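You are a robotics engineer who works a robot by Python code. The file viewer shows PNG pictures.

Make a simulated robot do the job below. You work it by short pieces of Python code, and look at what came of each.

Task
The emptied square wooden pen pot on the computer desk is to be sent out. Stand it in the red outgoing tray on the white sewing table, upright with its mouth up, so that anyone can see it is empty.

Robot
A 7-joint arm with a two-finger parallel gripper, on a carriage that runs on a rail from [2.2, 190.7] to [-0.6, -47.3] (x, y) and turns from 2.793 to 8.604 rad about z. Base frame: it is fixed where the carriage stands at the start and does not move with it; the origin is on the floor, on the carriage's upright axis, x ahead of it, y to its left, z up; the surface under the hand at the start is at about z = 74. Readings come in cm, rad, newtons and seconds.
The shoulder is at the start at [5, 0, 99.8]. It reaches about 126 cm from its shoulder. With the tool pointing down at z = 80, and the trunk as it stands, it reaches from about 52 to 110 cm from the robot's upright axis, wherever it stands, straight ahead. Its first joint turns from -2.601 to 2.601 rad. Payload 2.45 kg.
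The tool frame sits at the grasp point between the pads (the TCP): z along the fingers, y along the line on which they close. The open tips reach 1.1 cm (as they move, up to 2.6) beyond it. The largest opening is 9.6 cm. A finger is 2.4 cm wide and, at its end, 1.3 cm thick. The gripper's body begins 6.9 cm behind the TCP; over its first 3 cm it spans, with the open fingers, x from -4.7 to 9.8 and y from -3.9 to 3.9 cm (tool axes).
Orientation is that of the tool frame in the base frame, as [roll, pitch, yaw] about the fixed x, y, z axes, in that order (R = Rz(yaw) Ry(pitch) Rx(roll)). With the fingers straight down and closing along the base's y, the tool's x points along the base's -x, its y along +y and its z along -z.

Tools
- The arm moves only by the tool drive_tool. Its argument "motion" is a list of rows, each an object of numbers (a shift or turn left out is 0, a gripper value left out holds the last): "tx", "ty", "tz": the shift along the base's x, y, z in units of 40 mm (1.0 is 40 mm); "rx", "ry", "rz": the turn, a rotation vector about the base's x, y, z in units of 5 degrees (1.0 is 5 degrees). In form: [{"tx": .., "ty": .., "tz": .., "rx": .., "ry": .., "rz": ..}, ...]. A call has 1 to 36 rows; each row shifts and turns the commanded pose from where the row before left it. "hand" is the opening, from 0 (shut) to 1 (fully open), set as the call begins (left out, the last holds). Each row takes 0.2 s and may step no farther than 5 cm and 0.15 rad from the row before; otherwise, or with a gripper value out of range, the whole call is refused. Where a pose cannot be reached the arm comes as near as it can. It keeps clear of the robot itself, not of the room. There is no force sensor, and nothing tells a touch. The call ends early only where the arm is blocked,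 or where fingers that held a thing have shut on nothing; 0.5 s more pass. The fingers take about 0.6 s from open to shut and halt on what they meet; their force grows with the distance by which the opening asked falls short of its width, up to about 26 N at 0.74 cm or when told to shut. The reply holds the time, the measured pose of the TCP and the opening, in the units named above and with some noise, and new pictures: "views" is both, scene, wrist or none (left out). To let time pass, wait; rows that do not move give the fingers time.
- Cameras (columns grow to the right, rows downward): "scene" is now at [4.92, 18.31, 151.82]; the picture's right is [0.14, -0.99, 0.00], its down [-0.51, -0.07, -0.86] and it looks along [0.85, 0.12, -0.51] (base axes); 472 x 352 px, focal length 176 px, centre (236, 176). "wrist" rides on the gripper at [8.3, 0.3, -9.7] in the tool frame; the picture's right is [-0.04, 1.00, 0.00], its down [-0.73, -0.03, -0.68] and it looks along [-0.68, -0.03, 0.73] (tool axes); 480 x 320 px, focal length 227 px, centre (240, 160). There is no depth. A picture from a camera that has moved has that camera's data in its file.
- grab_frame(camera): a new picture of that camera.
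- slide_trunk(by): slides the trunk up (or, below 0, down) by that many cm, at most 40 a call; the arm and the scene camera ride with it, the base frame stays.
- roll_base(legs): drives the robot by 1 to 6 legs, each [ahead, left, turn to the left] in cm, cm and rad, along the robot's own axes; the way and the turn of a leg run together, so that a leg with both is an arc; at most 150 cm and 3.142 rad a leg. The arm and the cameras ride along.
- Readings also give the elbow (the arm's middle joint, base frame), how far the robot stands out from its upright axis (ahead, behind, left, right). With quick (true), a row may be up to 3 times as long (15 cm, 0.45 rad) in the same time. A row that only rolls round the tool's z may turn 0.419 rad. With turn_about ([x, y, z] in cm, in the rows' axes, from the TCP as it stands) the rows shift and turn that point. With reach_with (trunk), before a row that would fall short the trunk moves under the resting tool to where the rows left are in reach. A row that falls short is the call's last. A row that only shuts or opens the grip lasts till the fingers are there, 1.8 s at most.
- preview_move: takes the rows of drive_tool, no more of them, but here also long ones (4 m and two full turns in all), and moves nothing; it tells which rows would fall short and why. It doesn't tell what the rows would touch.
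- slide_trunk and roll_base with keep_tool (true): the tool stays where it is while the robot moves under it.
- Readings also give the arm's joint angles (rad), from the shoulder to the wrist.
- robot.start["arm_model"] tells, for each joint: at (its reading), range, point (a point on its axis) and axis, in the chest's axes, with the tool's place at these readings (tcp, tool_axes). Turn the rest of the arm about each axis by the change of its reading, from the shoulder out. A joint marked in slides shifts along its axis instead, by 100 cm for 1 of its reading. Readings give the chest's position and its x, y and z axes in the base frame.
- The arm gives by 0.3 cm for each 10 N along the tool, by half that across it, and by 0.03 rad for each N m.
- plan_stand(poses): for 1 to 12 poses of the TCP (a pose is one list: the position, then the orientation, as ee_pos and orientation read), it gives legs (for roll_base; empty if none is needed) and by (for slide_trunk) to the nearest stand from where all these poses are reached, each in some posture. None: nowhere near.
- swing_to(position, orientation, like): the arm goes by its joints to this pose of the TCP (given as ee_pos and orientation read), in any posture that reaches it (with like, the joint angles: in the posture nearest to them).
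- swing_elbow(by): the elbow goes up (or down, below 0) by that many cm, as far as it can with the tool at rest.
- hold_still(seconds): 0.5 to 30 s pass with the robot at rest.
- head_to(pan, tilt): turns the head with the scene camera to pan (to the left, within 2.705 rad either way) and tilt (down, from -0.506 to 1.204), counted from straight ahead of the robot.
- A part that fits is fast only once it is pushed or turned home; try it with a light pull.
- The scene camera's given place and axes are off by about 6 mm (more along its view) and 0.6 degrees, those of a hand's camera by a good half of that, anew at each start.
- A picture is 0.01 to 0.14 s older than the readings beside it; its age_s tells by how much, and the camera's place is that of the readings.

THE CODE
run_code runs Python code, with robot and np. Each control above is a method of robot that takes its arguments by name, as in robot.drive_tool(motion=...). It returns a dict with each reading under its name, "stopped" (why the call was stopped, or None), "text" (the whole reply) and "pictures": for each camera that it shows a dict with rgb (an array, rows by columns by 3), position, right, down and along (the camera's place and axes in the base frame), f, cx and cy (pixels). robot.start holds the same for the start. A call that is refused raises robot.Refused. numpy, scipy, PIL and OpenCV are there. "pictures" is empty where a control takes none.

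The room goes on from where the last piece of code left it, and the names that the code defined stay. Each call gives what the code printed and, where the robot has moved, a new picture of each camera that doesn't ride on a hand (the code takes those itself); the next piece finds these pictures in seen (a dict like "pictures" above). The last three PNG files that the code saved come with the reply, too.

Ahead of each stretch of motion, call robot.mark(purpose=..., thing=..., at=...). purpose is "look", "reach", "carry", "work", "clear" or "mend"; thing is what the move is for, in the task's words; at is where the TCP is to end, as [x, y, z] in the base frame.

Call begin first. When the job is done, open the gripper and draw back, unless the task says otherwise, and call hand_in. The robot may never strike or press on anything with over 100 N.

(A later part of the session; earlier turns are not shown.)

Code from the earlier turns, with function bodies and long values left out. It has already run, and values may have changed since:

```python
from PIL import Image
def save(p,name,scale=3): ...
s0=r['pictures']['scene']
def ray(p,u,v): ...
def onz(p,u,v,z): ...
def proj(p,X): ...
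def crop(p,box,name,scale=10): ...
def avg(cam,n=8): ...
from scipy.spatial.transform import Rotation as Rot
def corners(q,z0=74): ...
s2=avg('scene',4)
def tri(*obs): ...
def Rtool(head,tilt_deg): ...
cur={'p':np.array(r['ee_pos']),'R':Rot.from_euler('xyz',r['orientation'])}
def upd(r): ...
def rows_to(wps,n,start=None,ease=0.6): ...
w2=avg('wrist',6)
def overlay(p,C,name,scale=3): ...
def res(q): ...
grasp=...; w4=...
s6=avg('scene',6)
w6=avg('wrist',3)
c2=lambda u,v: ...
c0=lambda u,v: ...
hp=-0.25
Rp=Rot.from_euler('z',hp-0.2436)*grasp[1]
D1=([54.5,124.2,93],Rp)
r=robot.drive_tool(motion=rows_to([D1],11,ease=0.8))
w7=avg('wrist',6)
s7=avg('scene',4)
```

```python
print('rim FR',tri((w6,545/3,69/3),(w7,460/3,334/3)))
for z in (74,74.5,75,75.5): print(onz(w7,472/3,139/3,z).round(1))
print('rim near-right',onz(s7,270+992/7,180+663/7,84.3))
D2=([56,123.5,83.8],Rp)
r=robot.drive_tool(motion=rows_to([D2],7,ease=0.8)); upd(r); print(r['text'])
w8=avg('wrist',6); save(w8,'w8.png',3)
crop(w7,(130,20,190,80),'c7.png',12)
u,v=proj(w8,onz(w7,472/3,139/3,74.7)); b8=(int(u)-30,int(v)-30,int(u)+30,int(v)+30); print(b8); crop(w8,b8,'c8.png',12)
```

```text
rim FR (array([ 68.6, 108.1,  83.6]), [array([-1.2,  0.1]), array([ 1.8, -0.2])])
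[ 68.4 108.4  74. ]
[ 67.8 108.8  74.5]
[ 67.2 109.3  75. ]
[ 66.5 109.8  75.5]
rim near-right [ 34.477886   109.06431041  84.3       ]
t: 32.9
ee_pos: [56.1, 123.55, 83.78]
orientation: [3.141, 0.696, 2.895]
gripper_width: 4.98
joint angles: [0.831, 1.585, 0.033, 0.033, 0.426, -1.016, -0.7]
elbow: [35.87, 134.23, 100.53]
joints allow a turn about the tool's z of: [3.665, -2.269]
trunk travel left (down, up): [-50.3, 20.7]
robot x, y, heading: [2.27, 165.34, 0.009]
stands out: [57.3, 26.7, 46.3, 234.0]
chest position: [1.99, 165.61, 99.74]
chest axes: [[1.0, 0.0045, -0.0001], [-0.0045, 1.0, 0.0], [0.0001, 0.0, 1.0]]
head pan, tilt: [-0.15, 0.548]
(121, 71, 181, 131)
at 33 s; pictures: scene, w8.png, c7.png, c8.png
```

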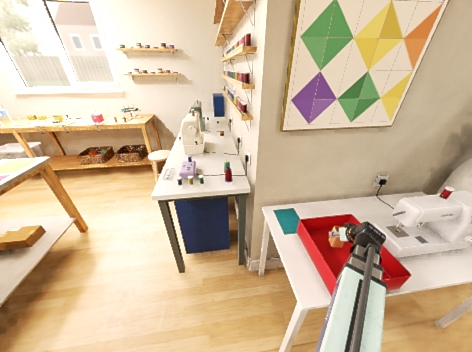

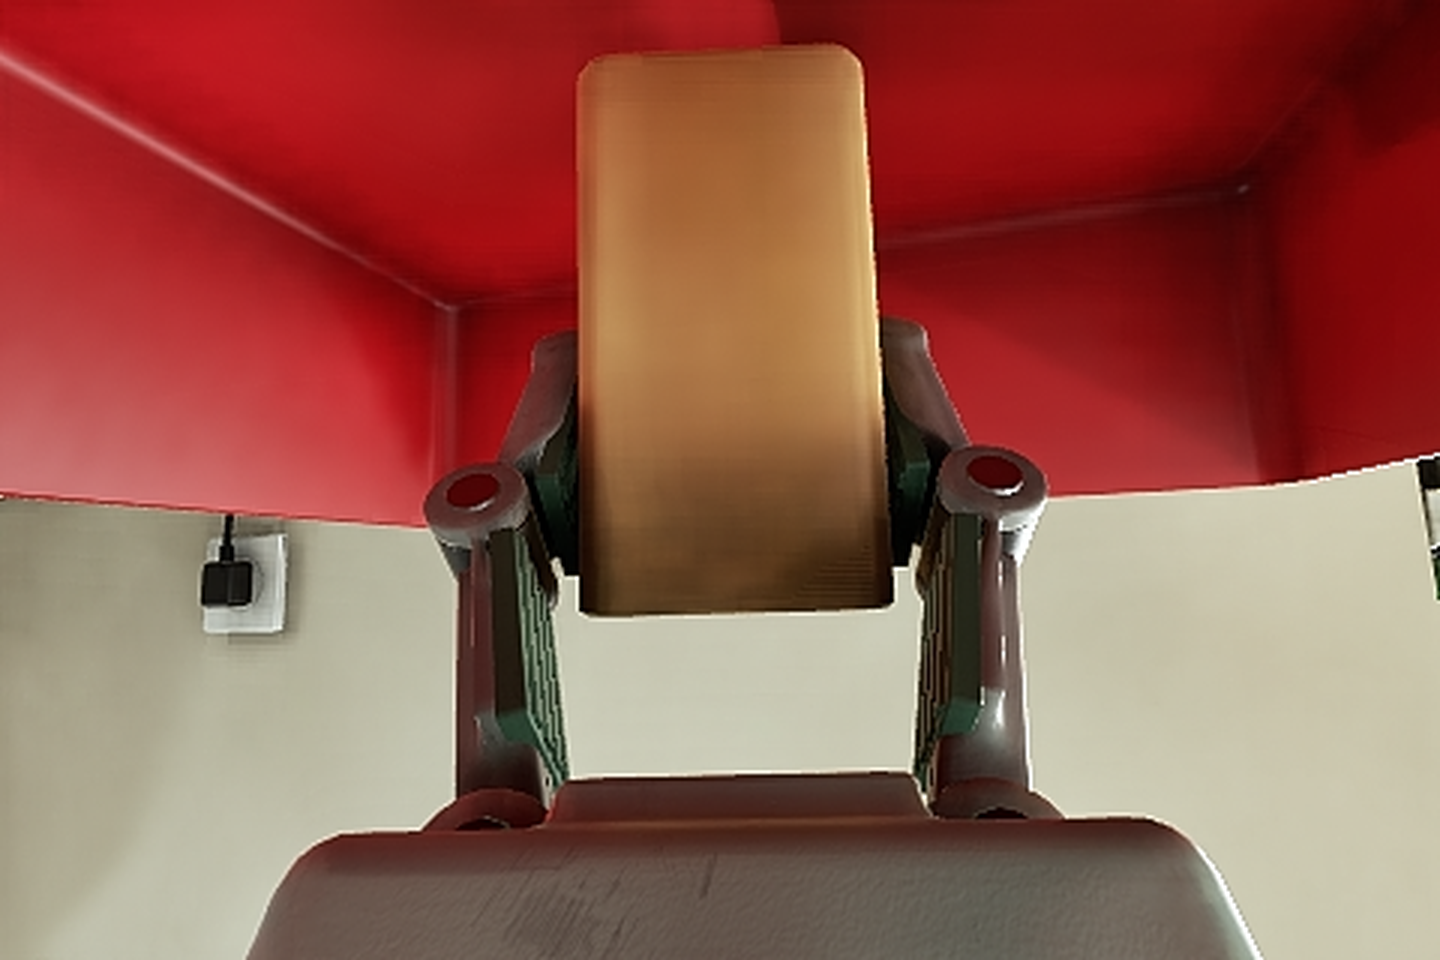

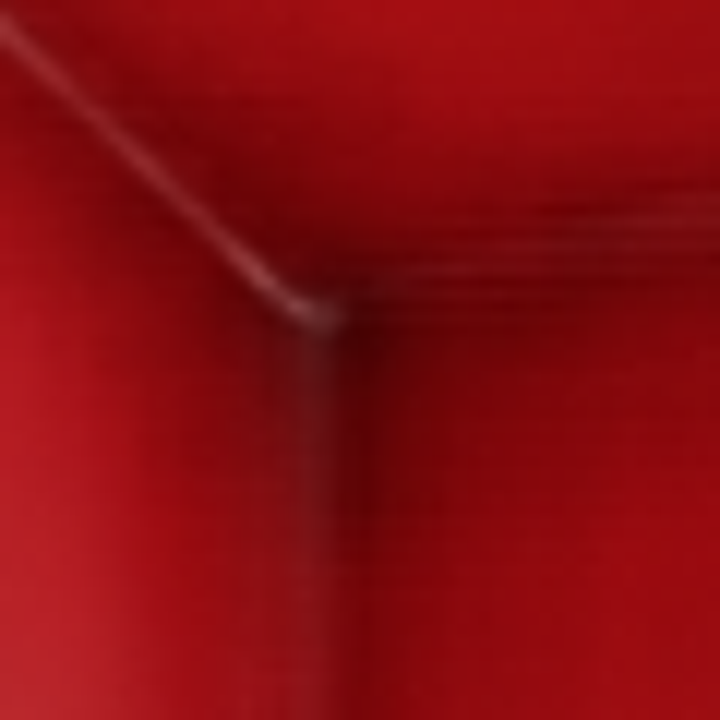

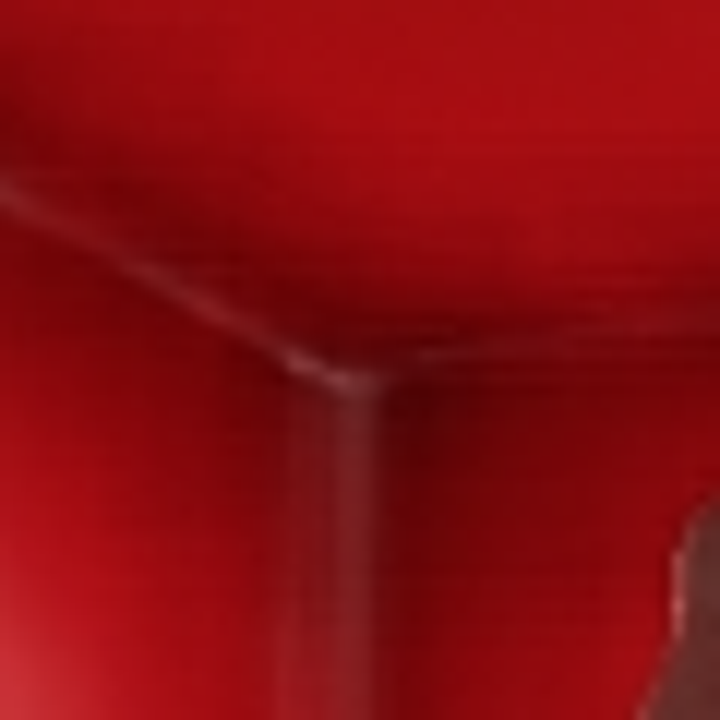

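```python
print('floor FR',tri((w7,130+322/12,20+318/12),(w8,121+352/12,71+382/12)))
o,d1=ray(w8,0,55/3);_,d2=ray(w8,121+320/12,71+372/12);n=np.cross(d1,d2)
for u,v in ((320/3,0),(130,20+15/12),(130+280/12,20+295/12)):
    oo,dd=ray(w7,u,v);print('right floor edge',(oo+dd*((o-oo)@n)/(dd@n)).round(2))
o,d1=ray(w8,900/3,241/3);_,d2=ray(w8,1200/3,197/3);n=np.cross(d1,d2)
for u,v in ((900/3,42/3),(1050/3,8/3)):
    oo,dd=ray(w7,u,v);print('far floor edge',(oo+dd*((o-oo)@n)/(dd@n)).round(2))
print('pot bottom on desk',tri((w2,716/3,97/3),(w4,716/3,49/3)))
print(grasp[0],cur['p'])
```

```text
floor FR (array([ 67. , 109.3,  75.1]), [array([-0.2, -0. ]), array([0.2, 0. ])])
right floor edge [ 59.09 109.04  74.92]
right floor edge [ 62.04 109.34  75.16]
right floor edge [ 66.58 109.08  75.07]
far floor edge [ 67.34 128.32  74.92]
far floor edge [ 67.35 133.6   74.93]
pot bottom on desk (array([ 75.5, -64.1,  73.4]), [array([-0.3, -0.1]), array([0.5, 0.1])])
[ 76.71 -63.84  80.54] [ 56.1  123.55  83.78]
at 33 s; pictures: none, as the robot has not moved
```

```python
r=robot.drive_tool(motion=[{'tz':-d/4} for d in (0.5,0.8,0.6,0.4,0.25,0.15)]); upd(r); print(r['text'])
w9=avg('wrist',6); save(w9,'w9.png',3)
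im=Image.new('RGB',(1200,800))
for i,p in enumerate((w8,w9)): im.paste(Image.fromarray(p['rgb']).crop((180,0,300,40)).resize((1200,400),Image.BICUBIC),(0,400*i))
im.save('cmp.png')
```

```text
t: 34.4
ee_pos: [56.05, 123.44, 81.23]
orientation: [3.141, 0.696, 2.897]
gripper_width: 4.98
joint angles: [0.833, 1.534, 0.033, 0.033, 0.442, -0.97, -0.728]
elbow: [35.59, 134.2, 98.05]
joints allow a turn about the tool's z of: [3.665, -2.269]
trunk travel left (down, up): [-50.3, 20.7]
robot x, y, heading: [2.27, 165.34, 0.009]
stands out: [57.2, 26.7, 46.3, 234.0]
chest position: [1.99, 165.61, 99.74]
chest axes: [[1.0, 0.0045, 0.0], [-0.0045, 1.0, 0.0], [0.0, 0.0, 1.0]]
head pan, tilt: [-0.15, 0.548]
at 34 s; pictures: scene, w9.png, cmp.png
```

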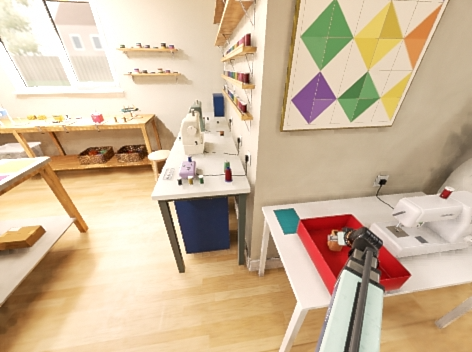

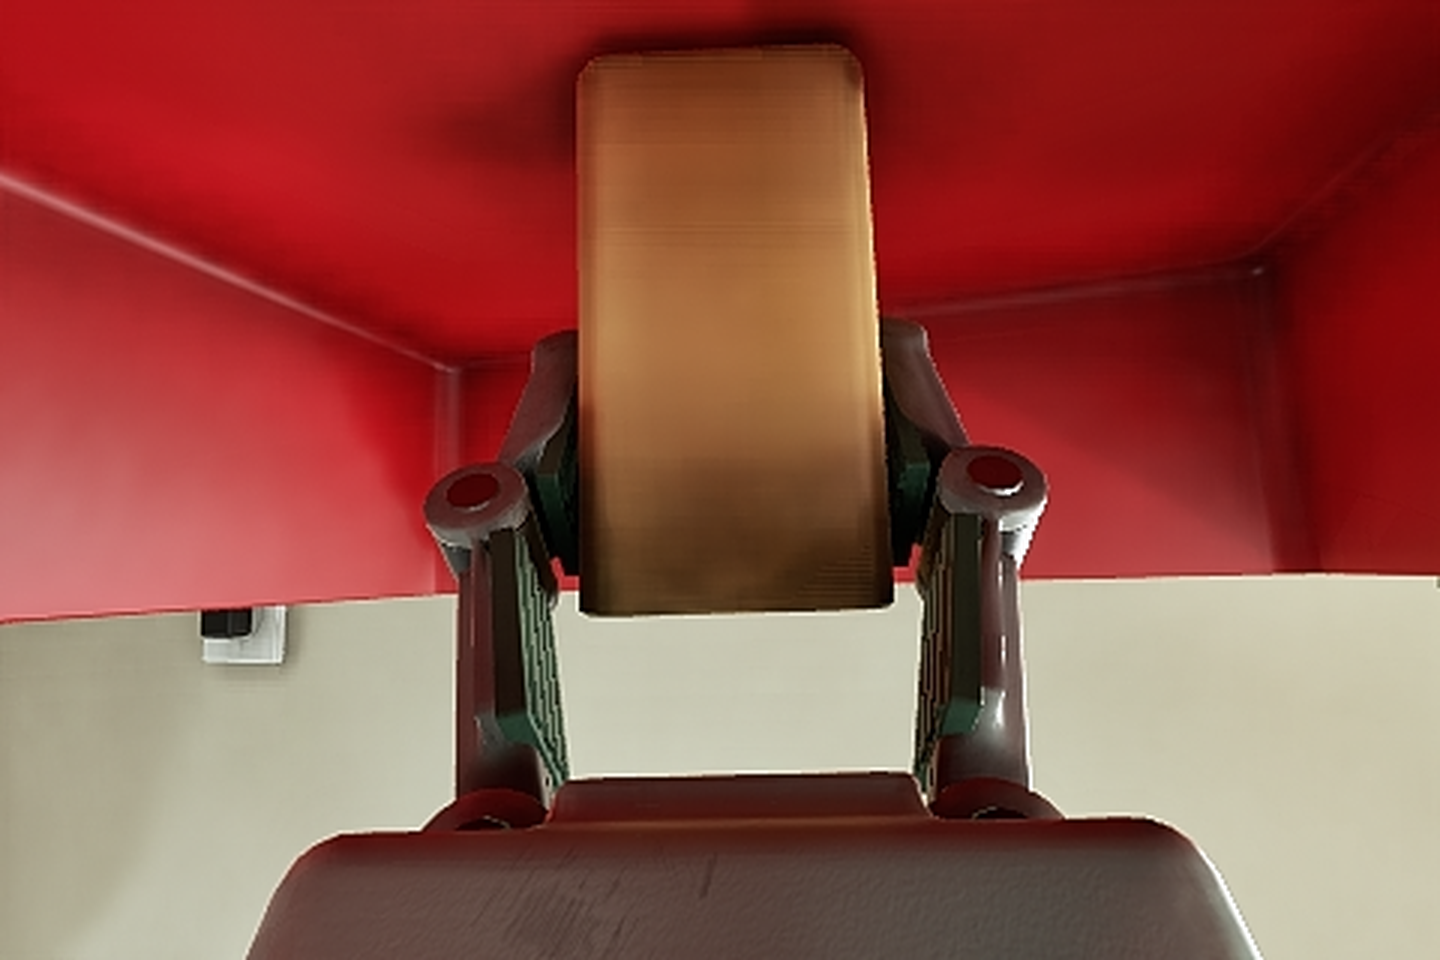

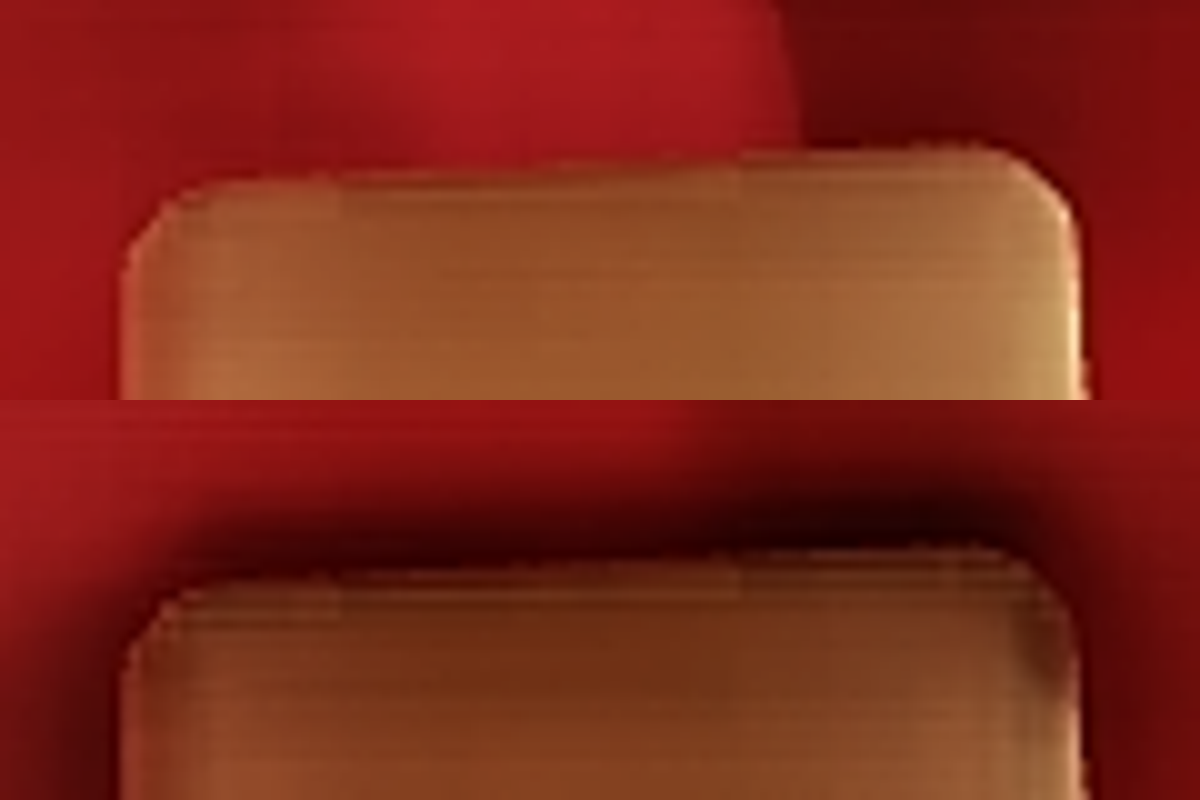

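```python
r=robot.drive_tool(motion=[{'tz':-d/4} for d in (0.18,0.14)]); upd(r); print(r['text'])
w10=avg('wrist',6)
im=Image.new('RGB',(1200,1200))
for i,p in enumerate((w4,w9,w10)): im.paste(Image.fromarray(p['rgb']).crop((180,0,300,40)).resize((1200,400),Image.BICUBIC),(0,400*i))
im.save('cmp.png')
```

```text
t: 35.0
ee_pos: [56.01, 123.48, 81.15]
orientation: [-3.14, 0.698, 2.896]
gripper_width: 4.98
joint angles: [0.833, 1.529, 0.033, 0.033, 0.445, -0.965, -0.731]
elbow: [35.65, 134.05, 98.11]
joints allow a turn about the tool's z of: [3.665, -2.269]
trunk travel left (down, up): [-50.3, 20.7]
robot x, y, heading: [2.27, 165.34, 0.009]
stands out: [57.2, 26.7, 46.3, 234.0]
chest position: [1.93, 165.62, 99.92]
chest axes: [[1.0, 0.0045, 0.0003], [-0.0045, 1.0, -0.0002], [-0.0003, 0.0002, 1.0]]
head pan, tilt: [-0.15, 0.548]
at 35 s; pictures: scene, cmp.png
```

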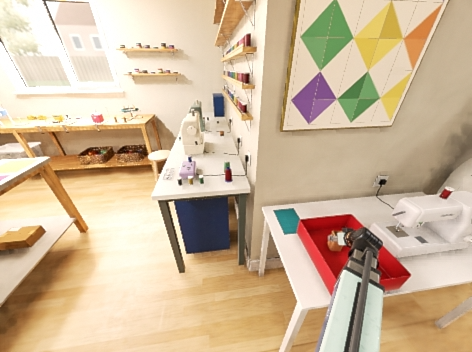

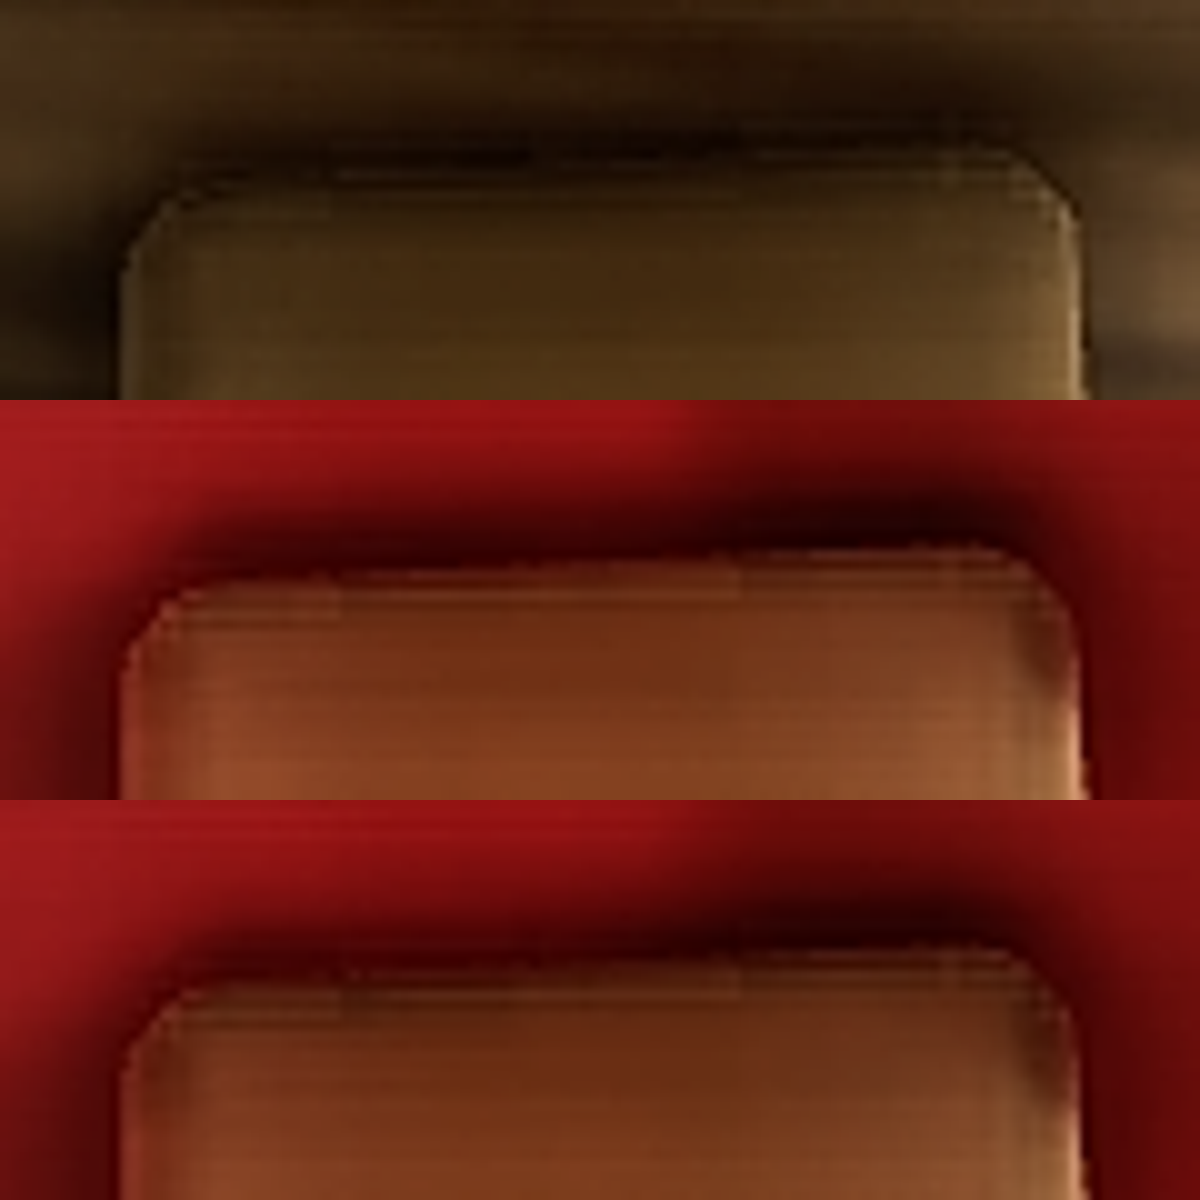

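```python
E1=([54.3,124,89],Rp); E2=([53,124.5,105],Rtool(hp,9))
rows=rows_to([E1,E2],13,ease=0.8)
pv=robot.preview_move(motion=rows)['text']; print(pv)
robot.mark(purpose='clear',thing='square wooden pen pot',at=E2[0])
r=robot.drive_tool(motion=[{}],hand=1.0); upd(r); print(r['gripper_width'],r['ee_pos'])
save(avg('wrist',2),'w11.png',2)
if 'every row' in pv and r['gripper_width']>9:
    r=robot.drive_tool(motion=rows); upd(r); print(r['text'])
w12=avg('wrist',4); save(w12,'w12.png',3); s12=avg('scene',6); crop(s12,(270,180,420,330),'c12.png',7)
```

```text
every row is in reach
9.58 [56.06, 123.39, 80.88]
t: 38.9
ee_pos: [53.29, 124.51, 104.65]
orientation: [3.139, 0.152, 2.892]
gripper_width: 9.58
joint angles: [0.756, 1.991, 0.093, 0.093, 0.079, -1.859, -0.473]
elbow: [43.49, 131.42, 122.2]
joints allow a turn about the tool's z of: [3.491, -2.443]
trunk travel left (down, up): [-50.3, 20.7]
robot x, y, heading: [2.27, 165.34, 0.009]
stands out: [54.8, 26.7, 46.3, 234.0]
chest position: [1.96, 165.6, 99.91]
chest axes: [[1.0, 0.0045, -0.0001], [-0.0045, 1.0, 0.0], [0.0001, 0.0, 1.0]]
head pan, tilt: [-0.15, 0.548]
at 39 s; pictures: scene, w11.png, w12.png, c12.png
```

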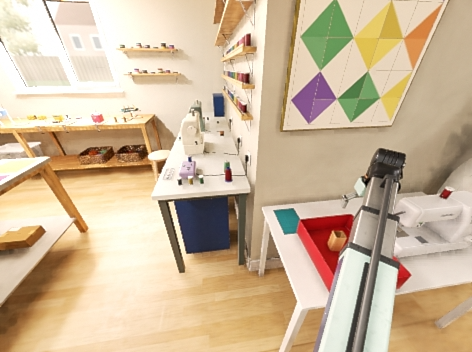

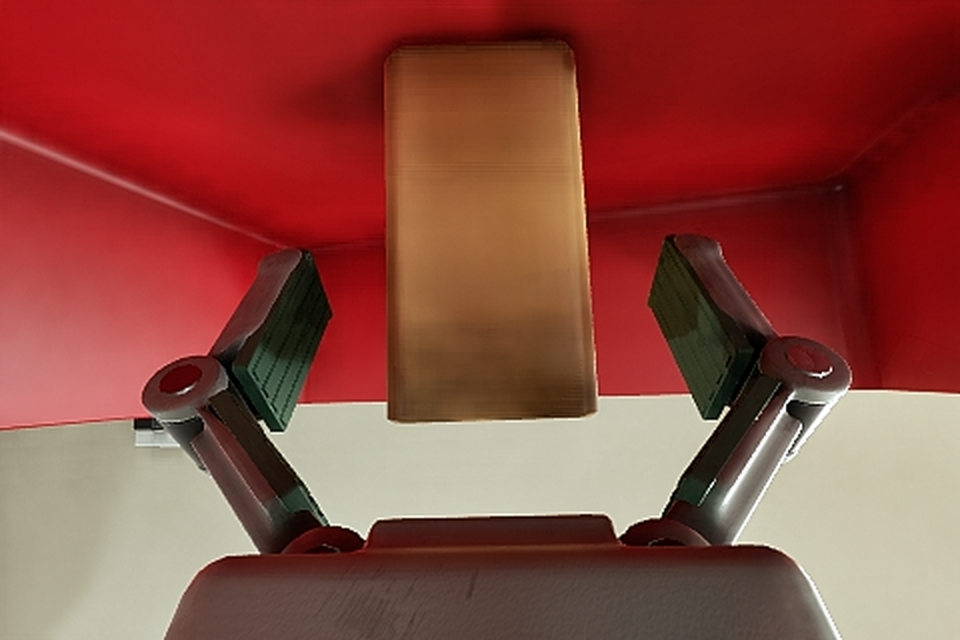

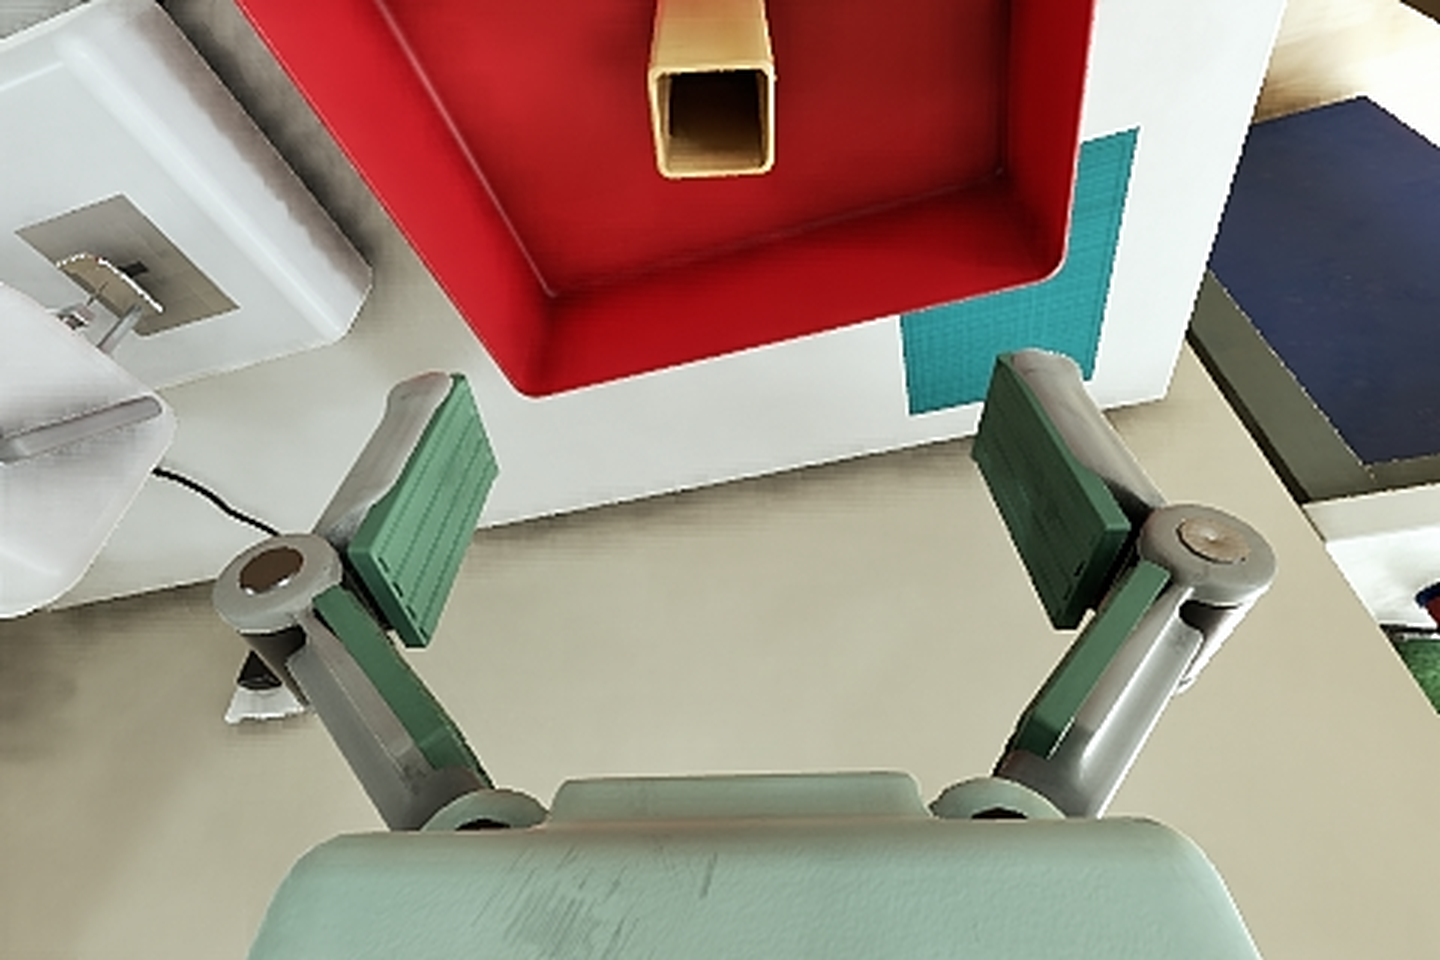

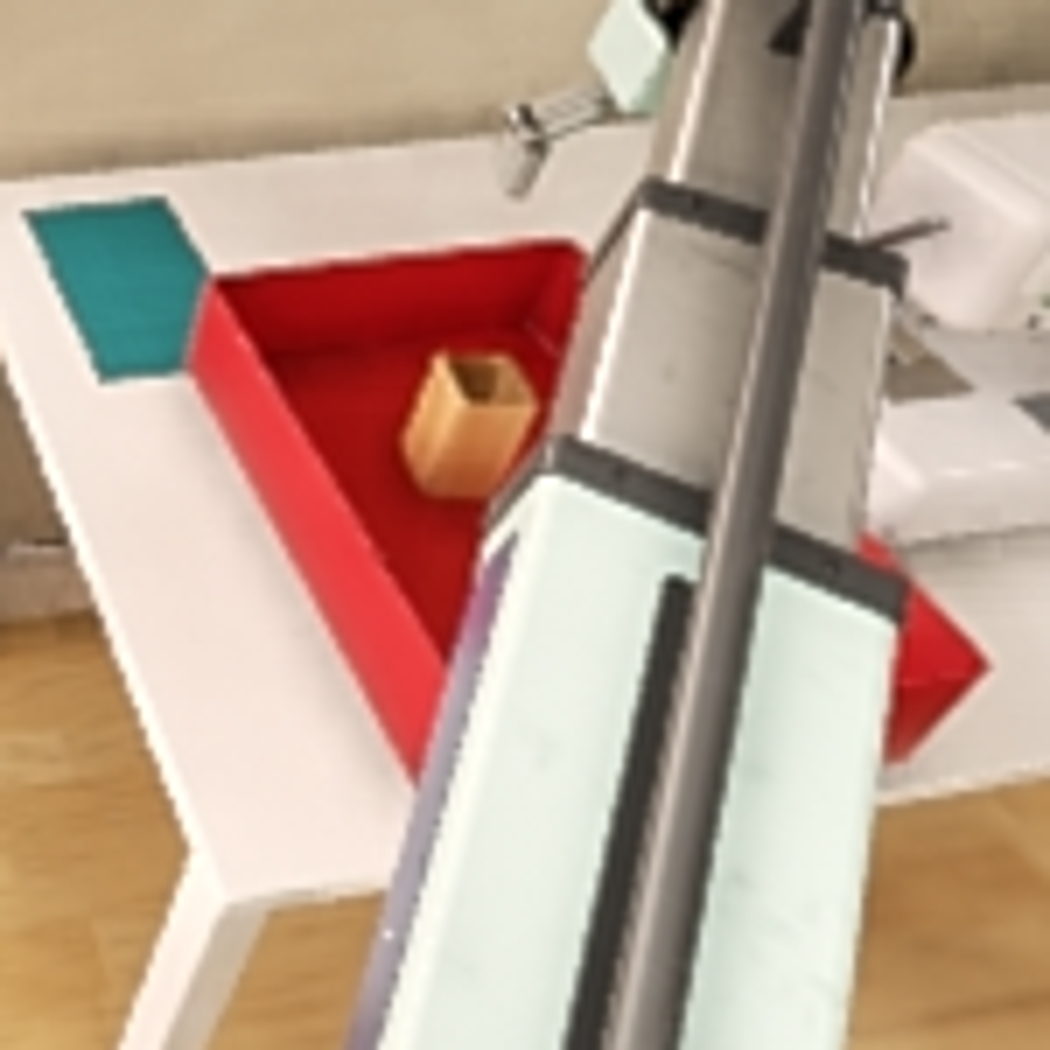

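Request:
hand_in()

```text
Handed in.
```

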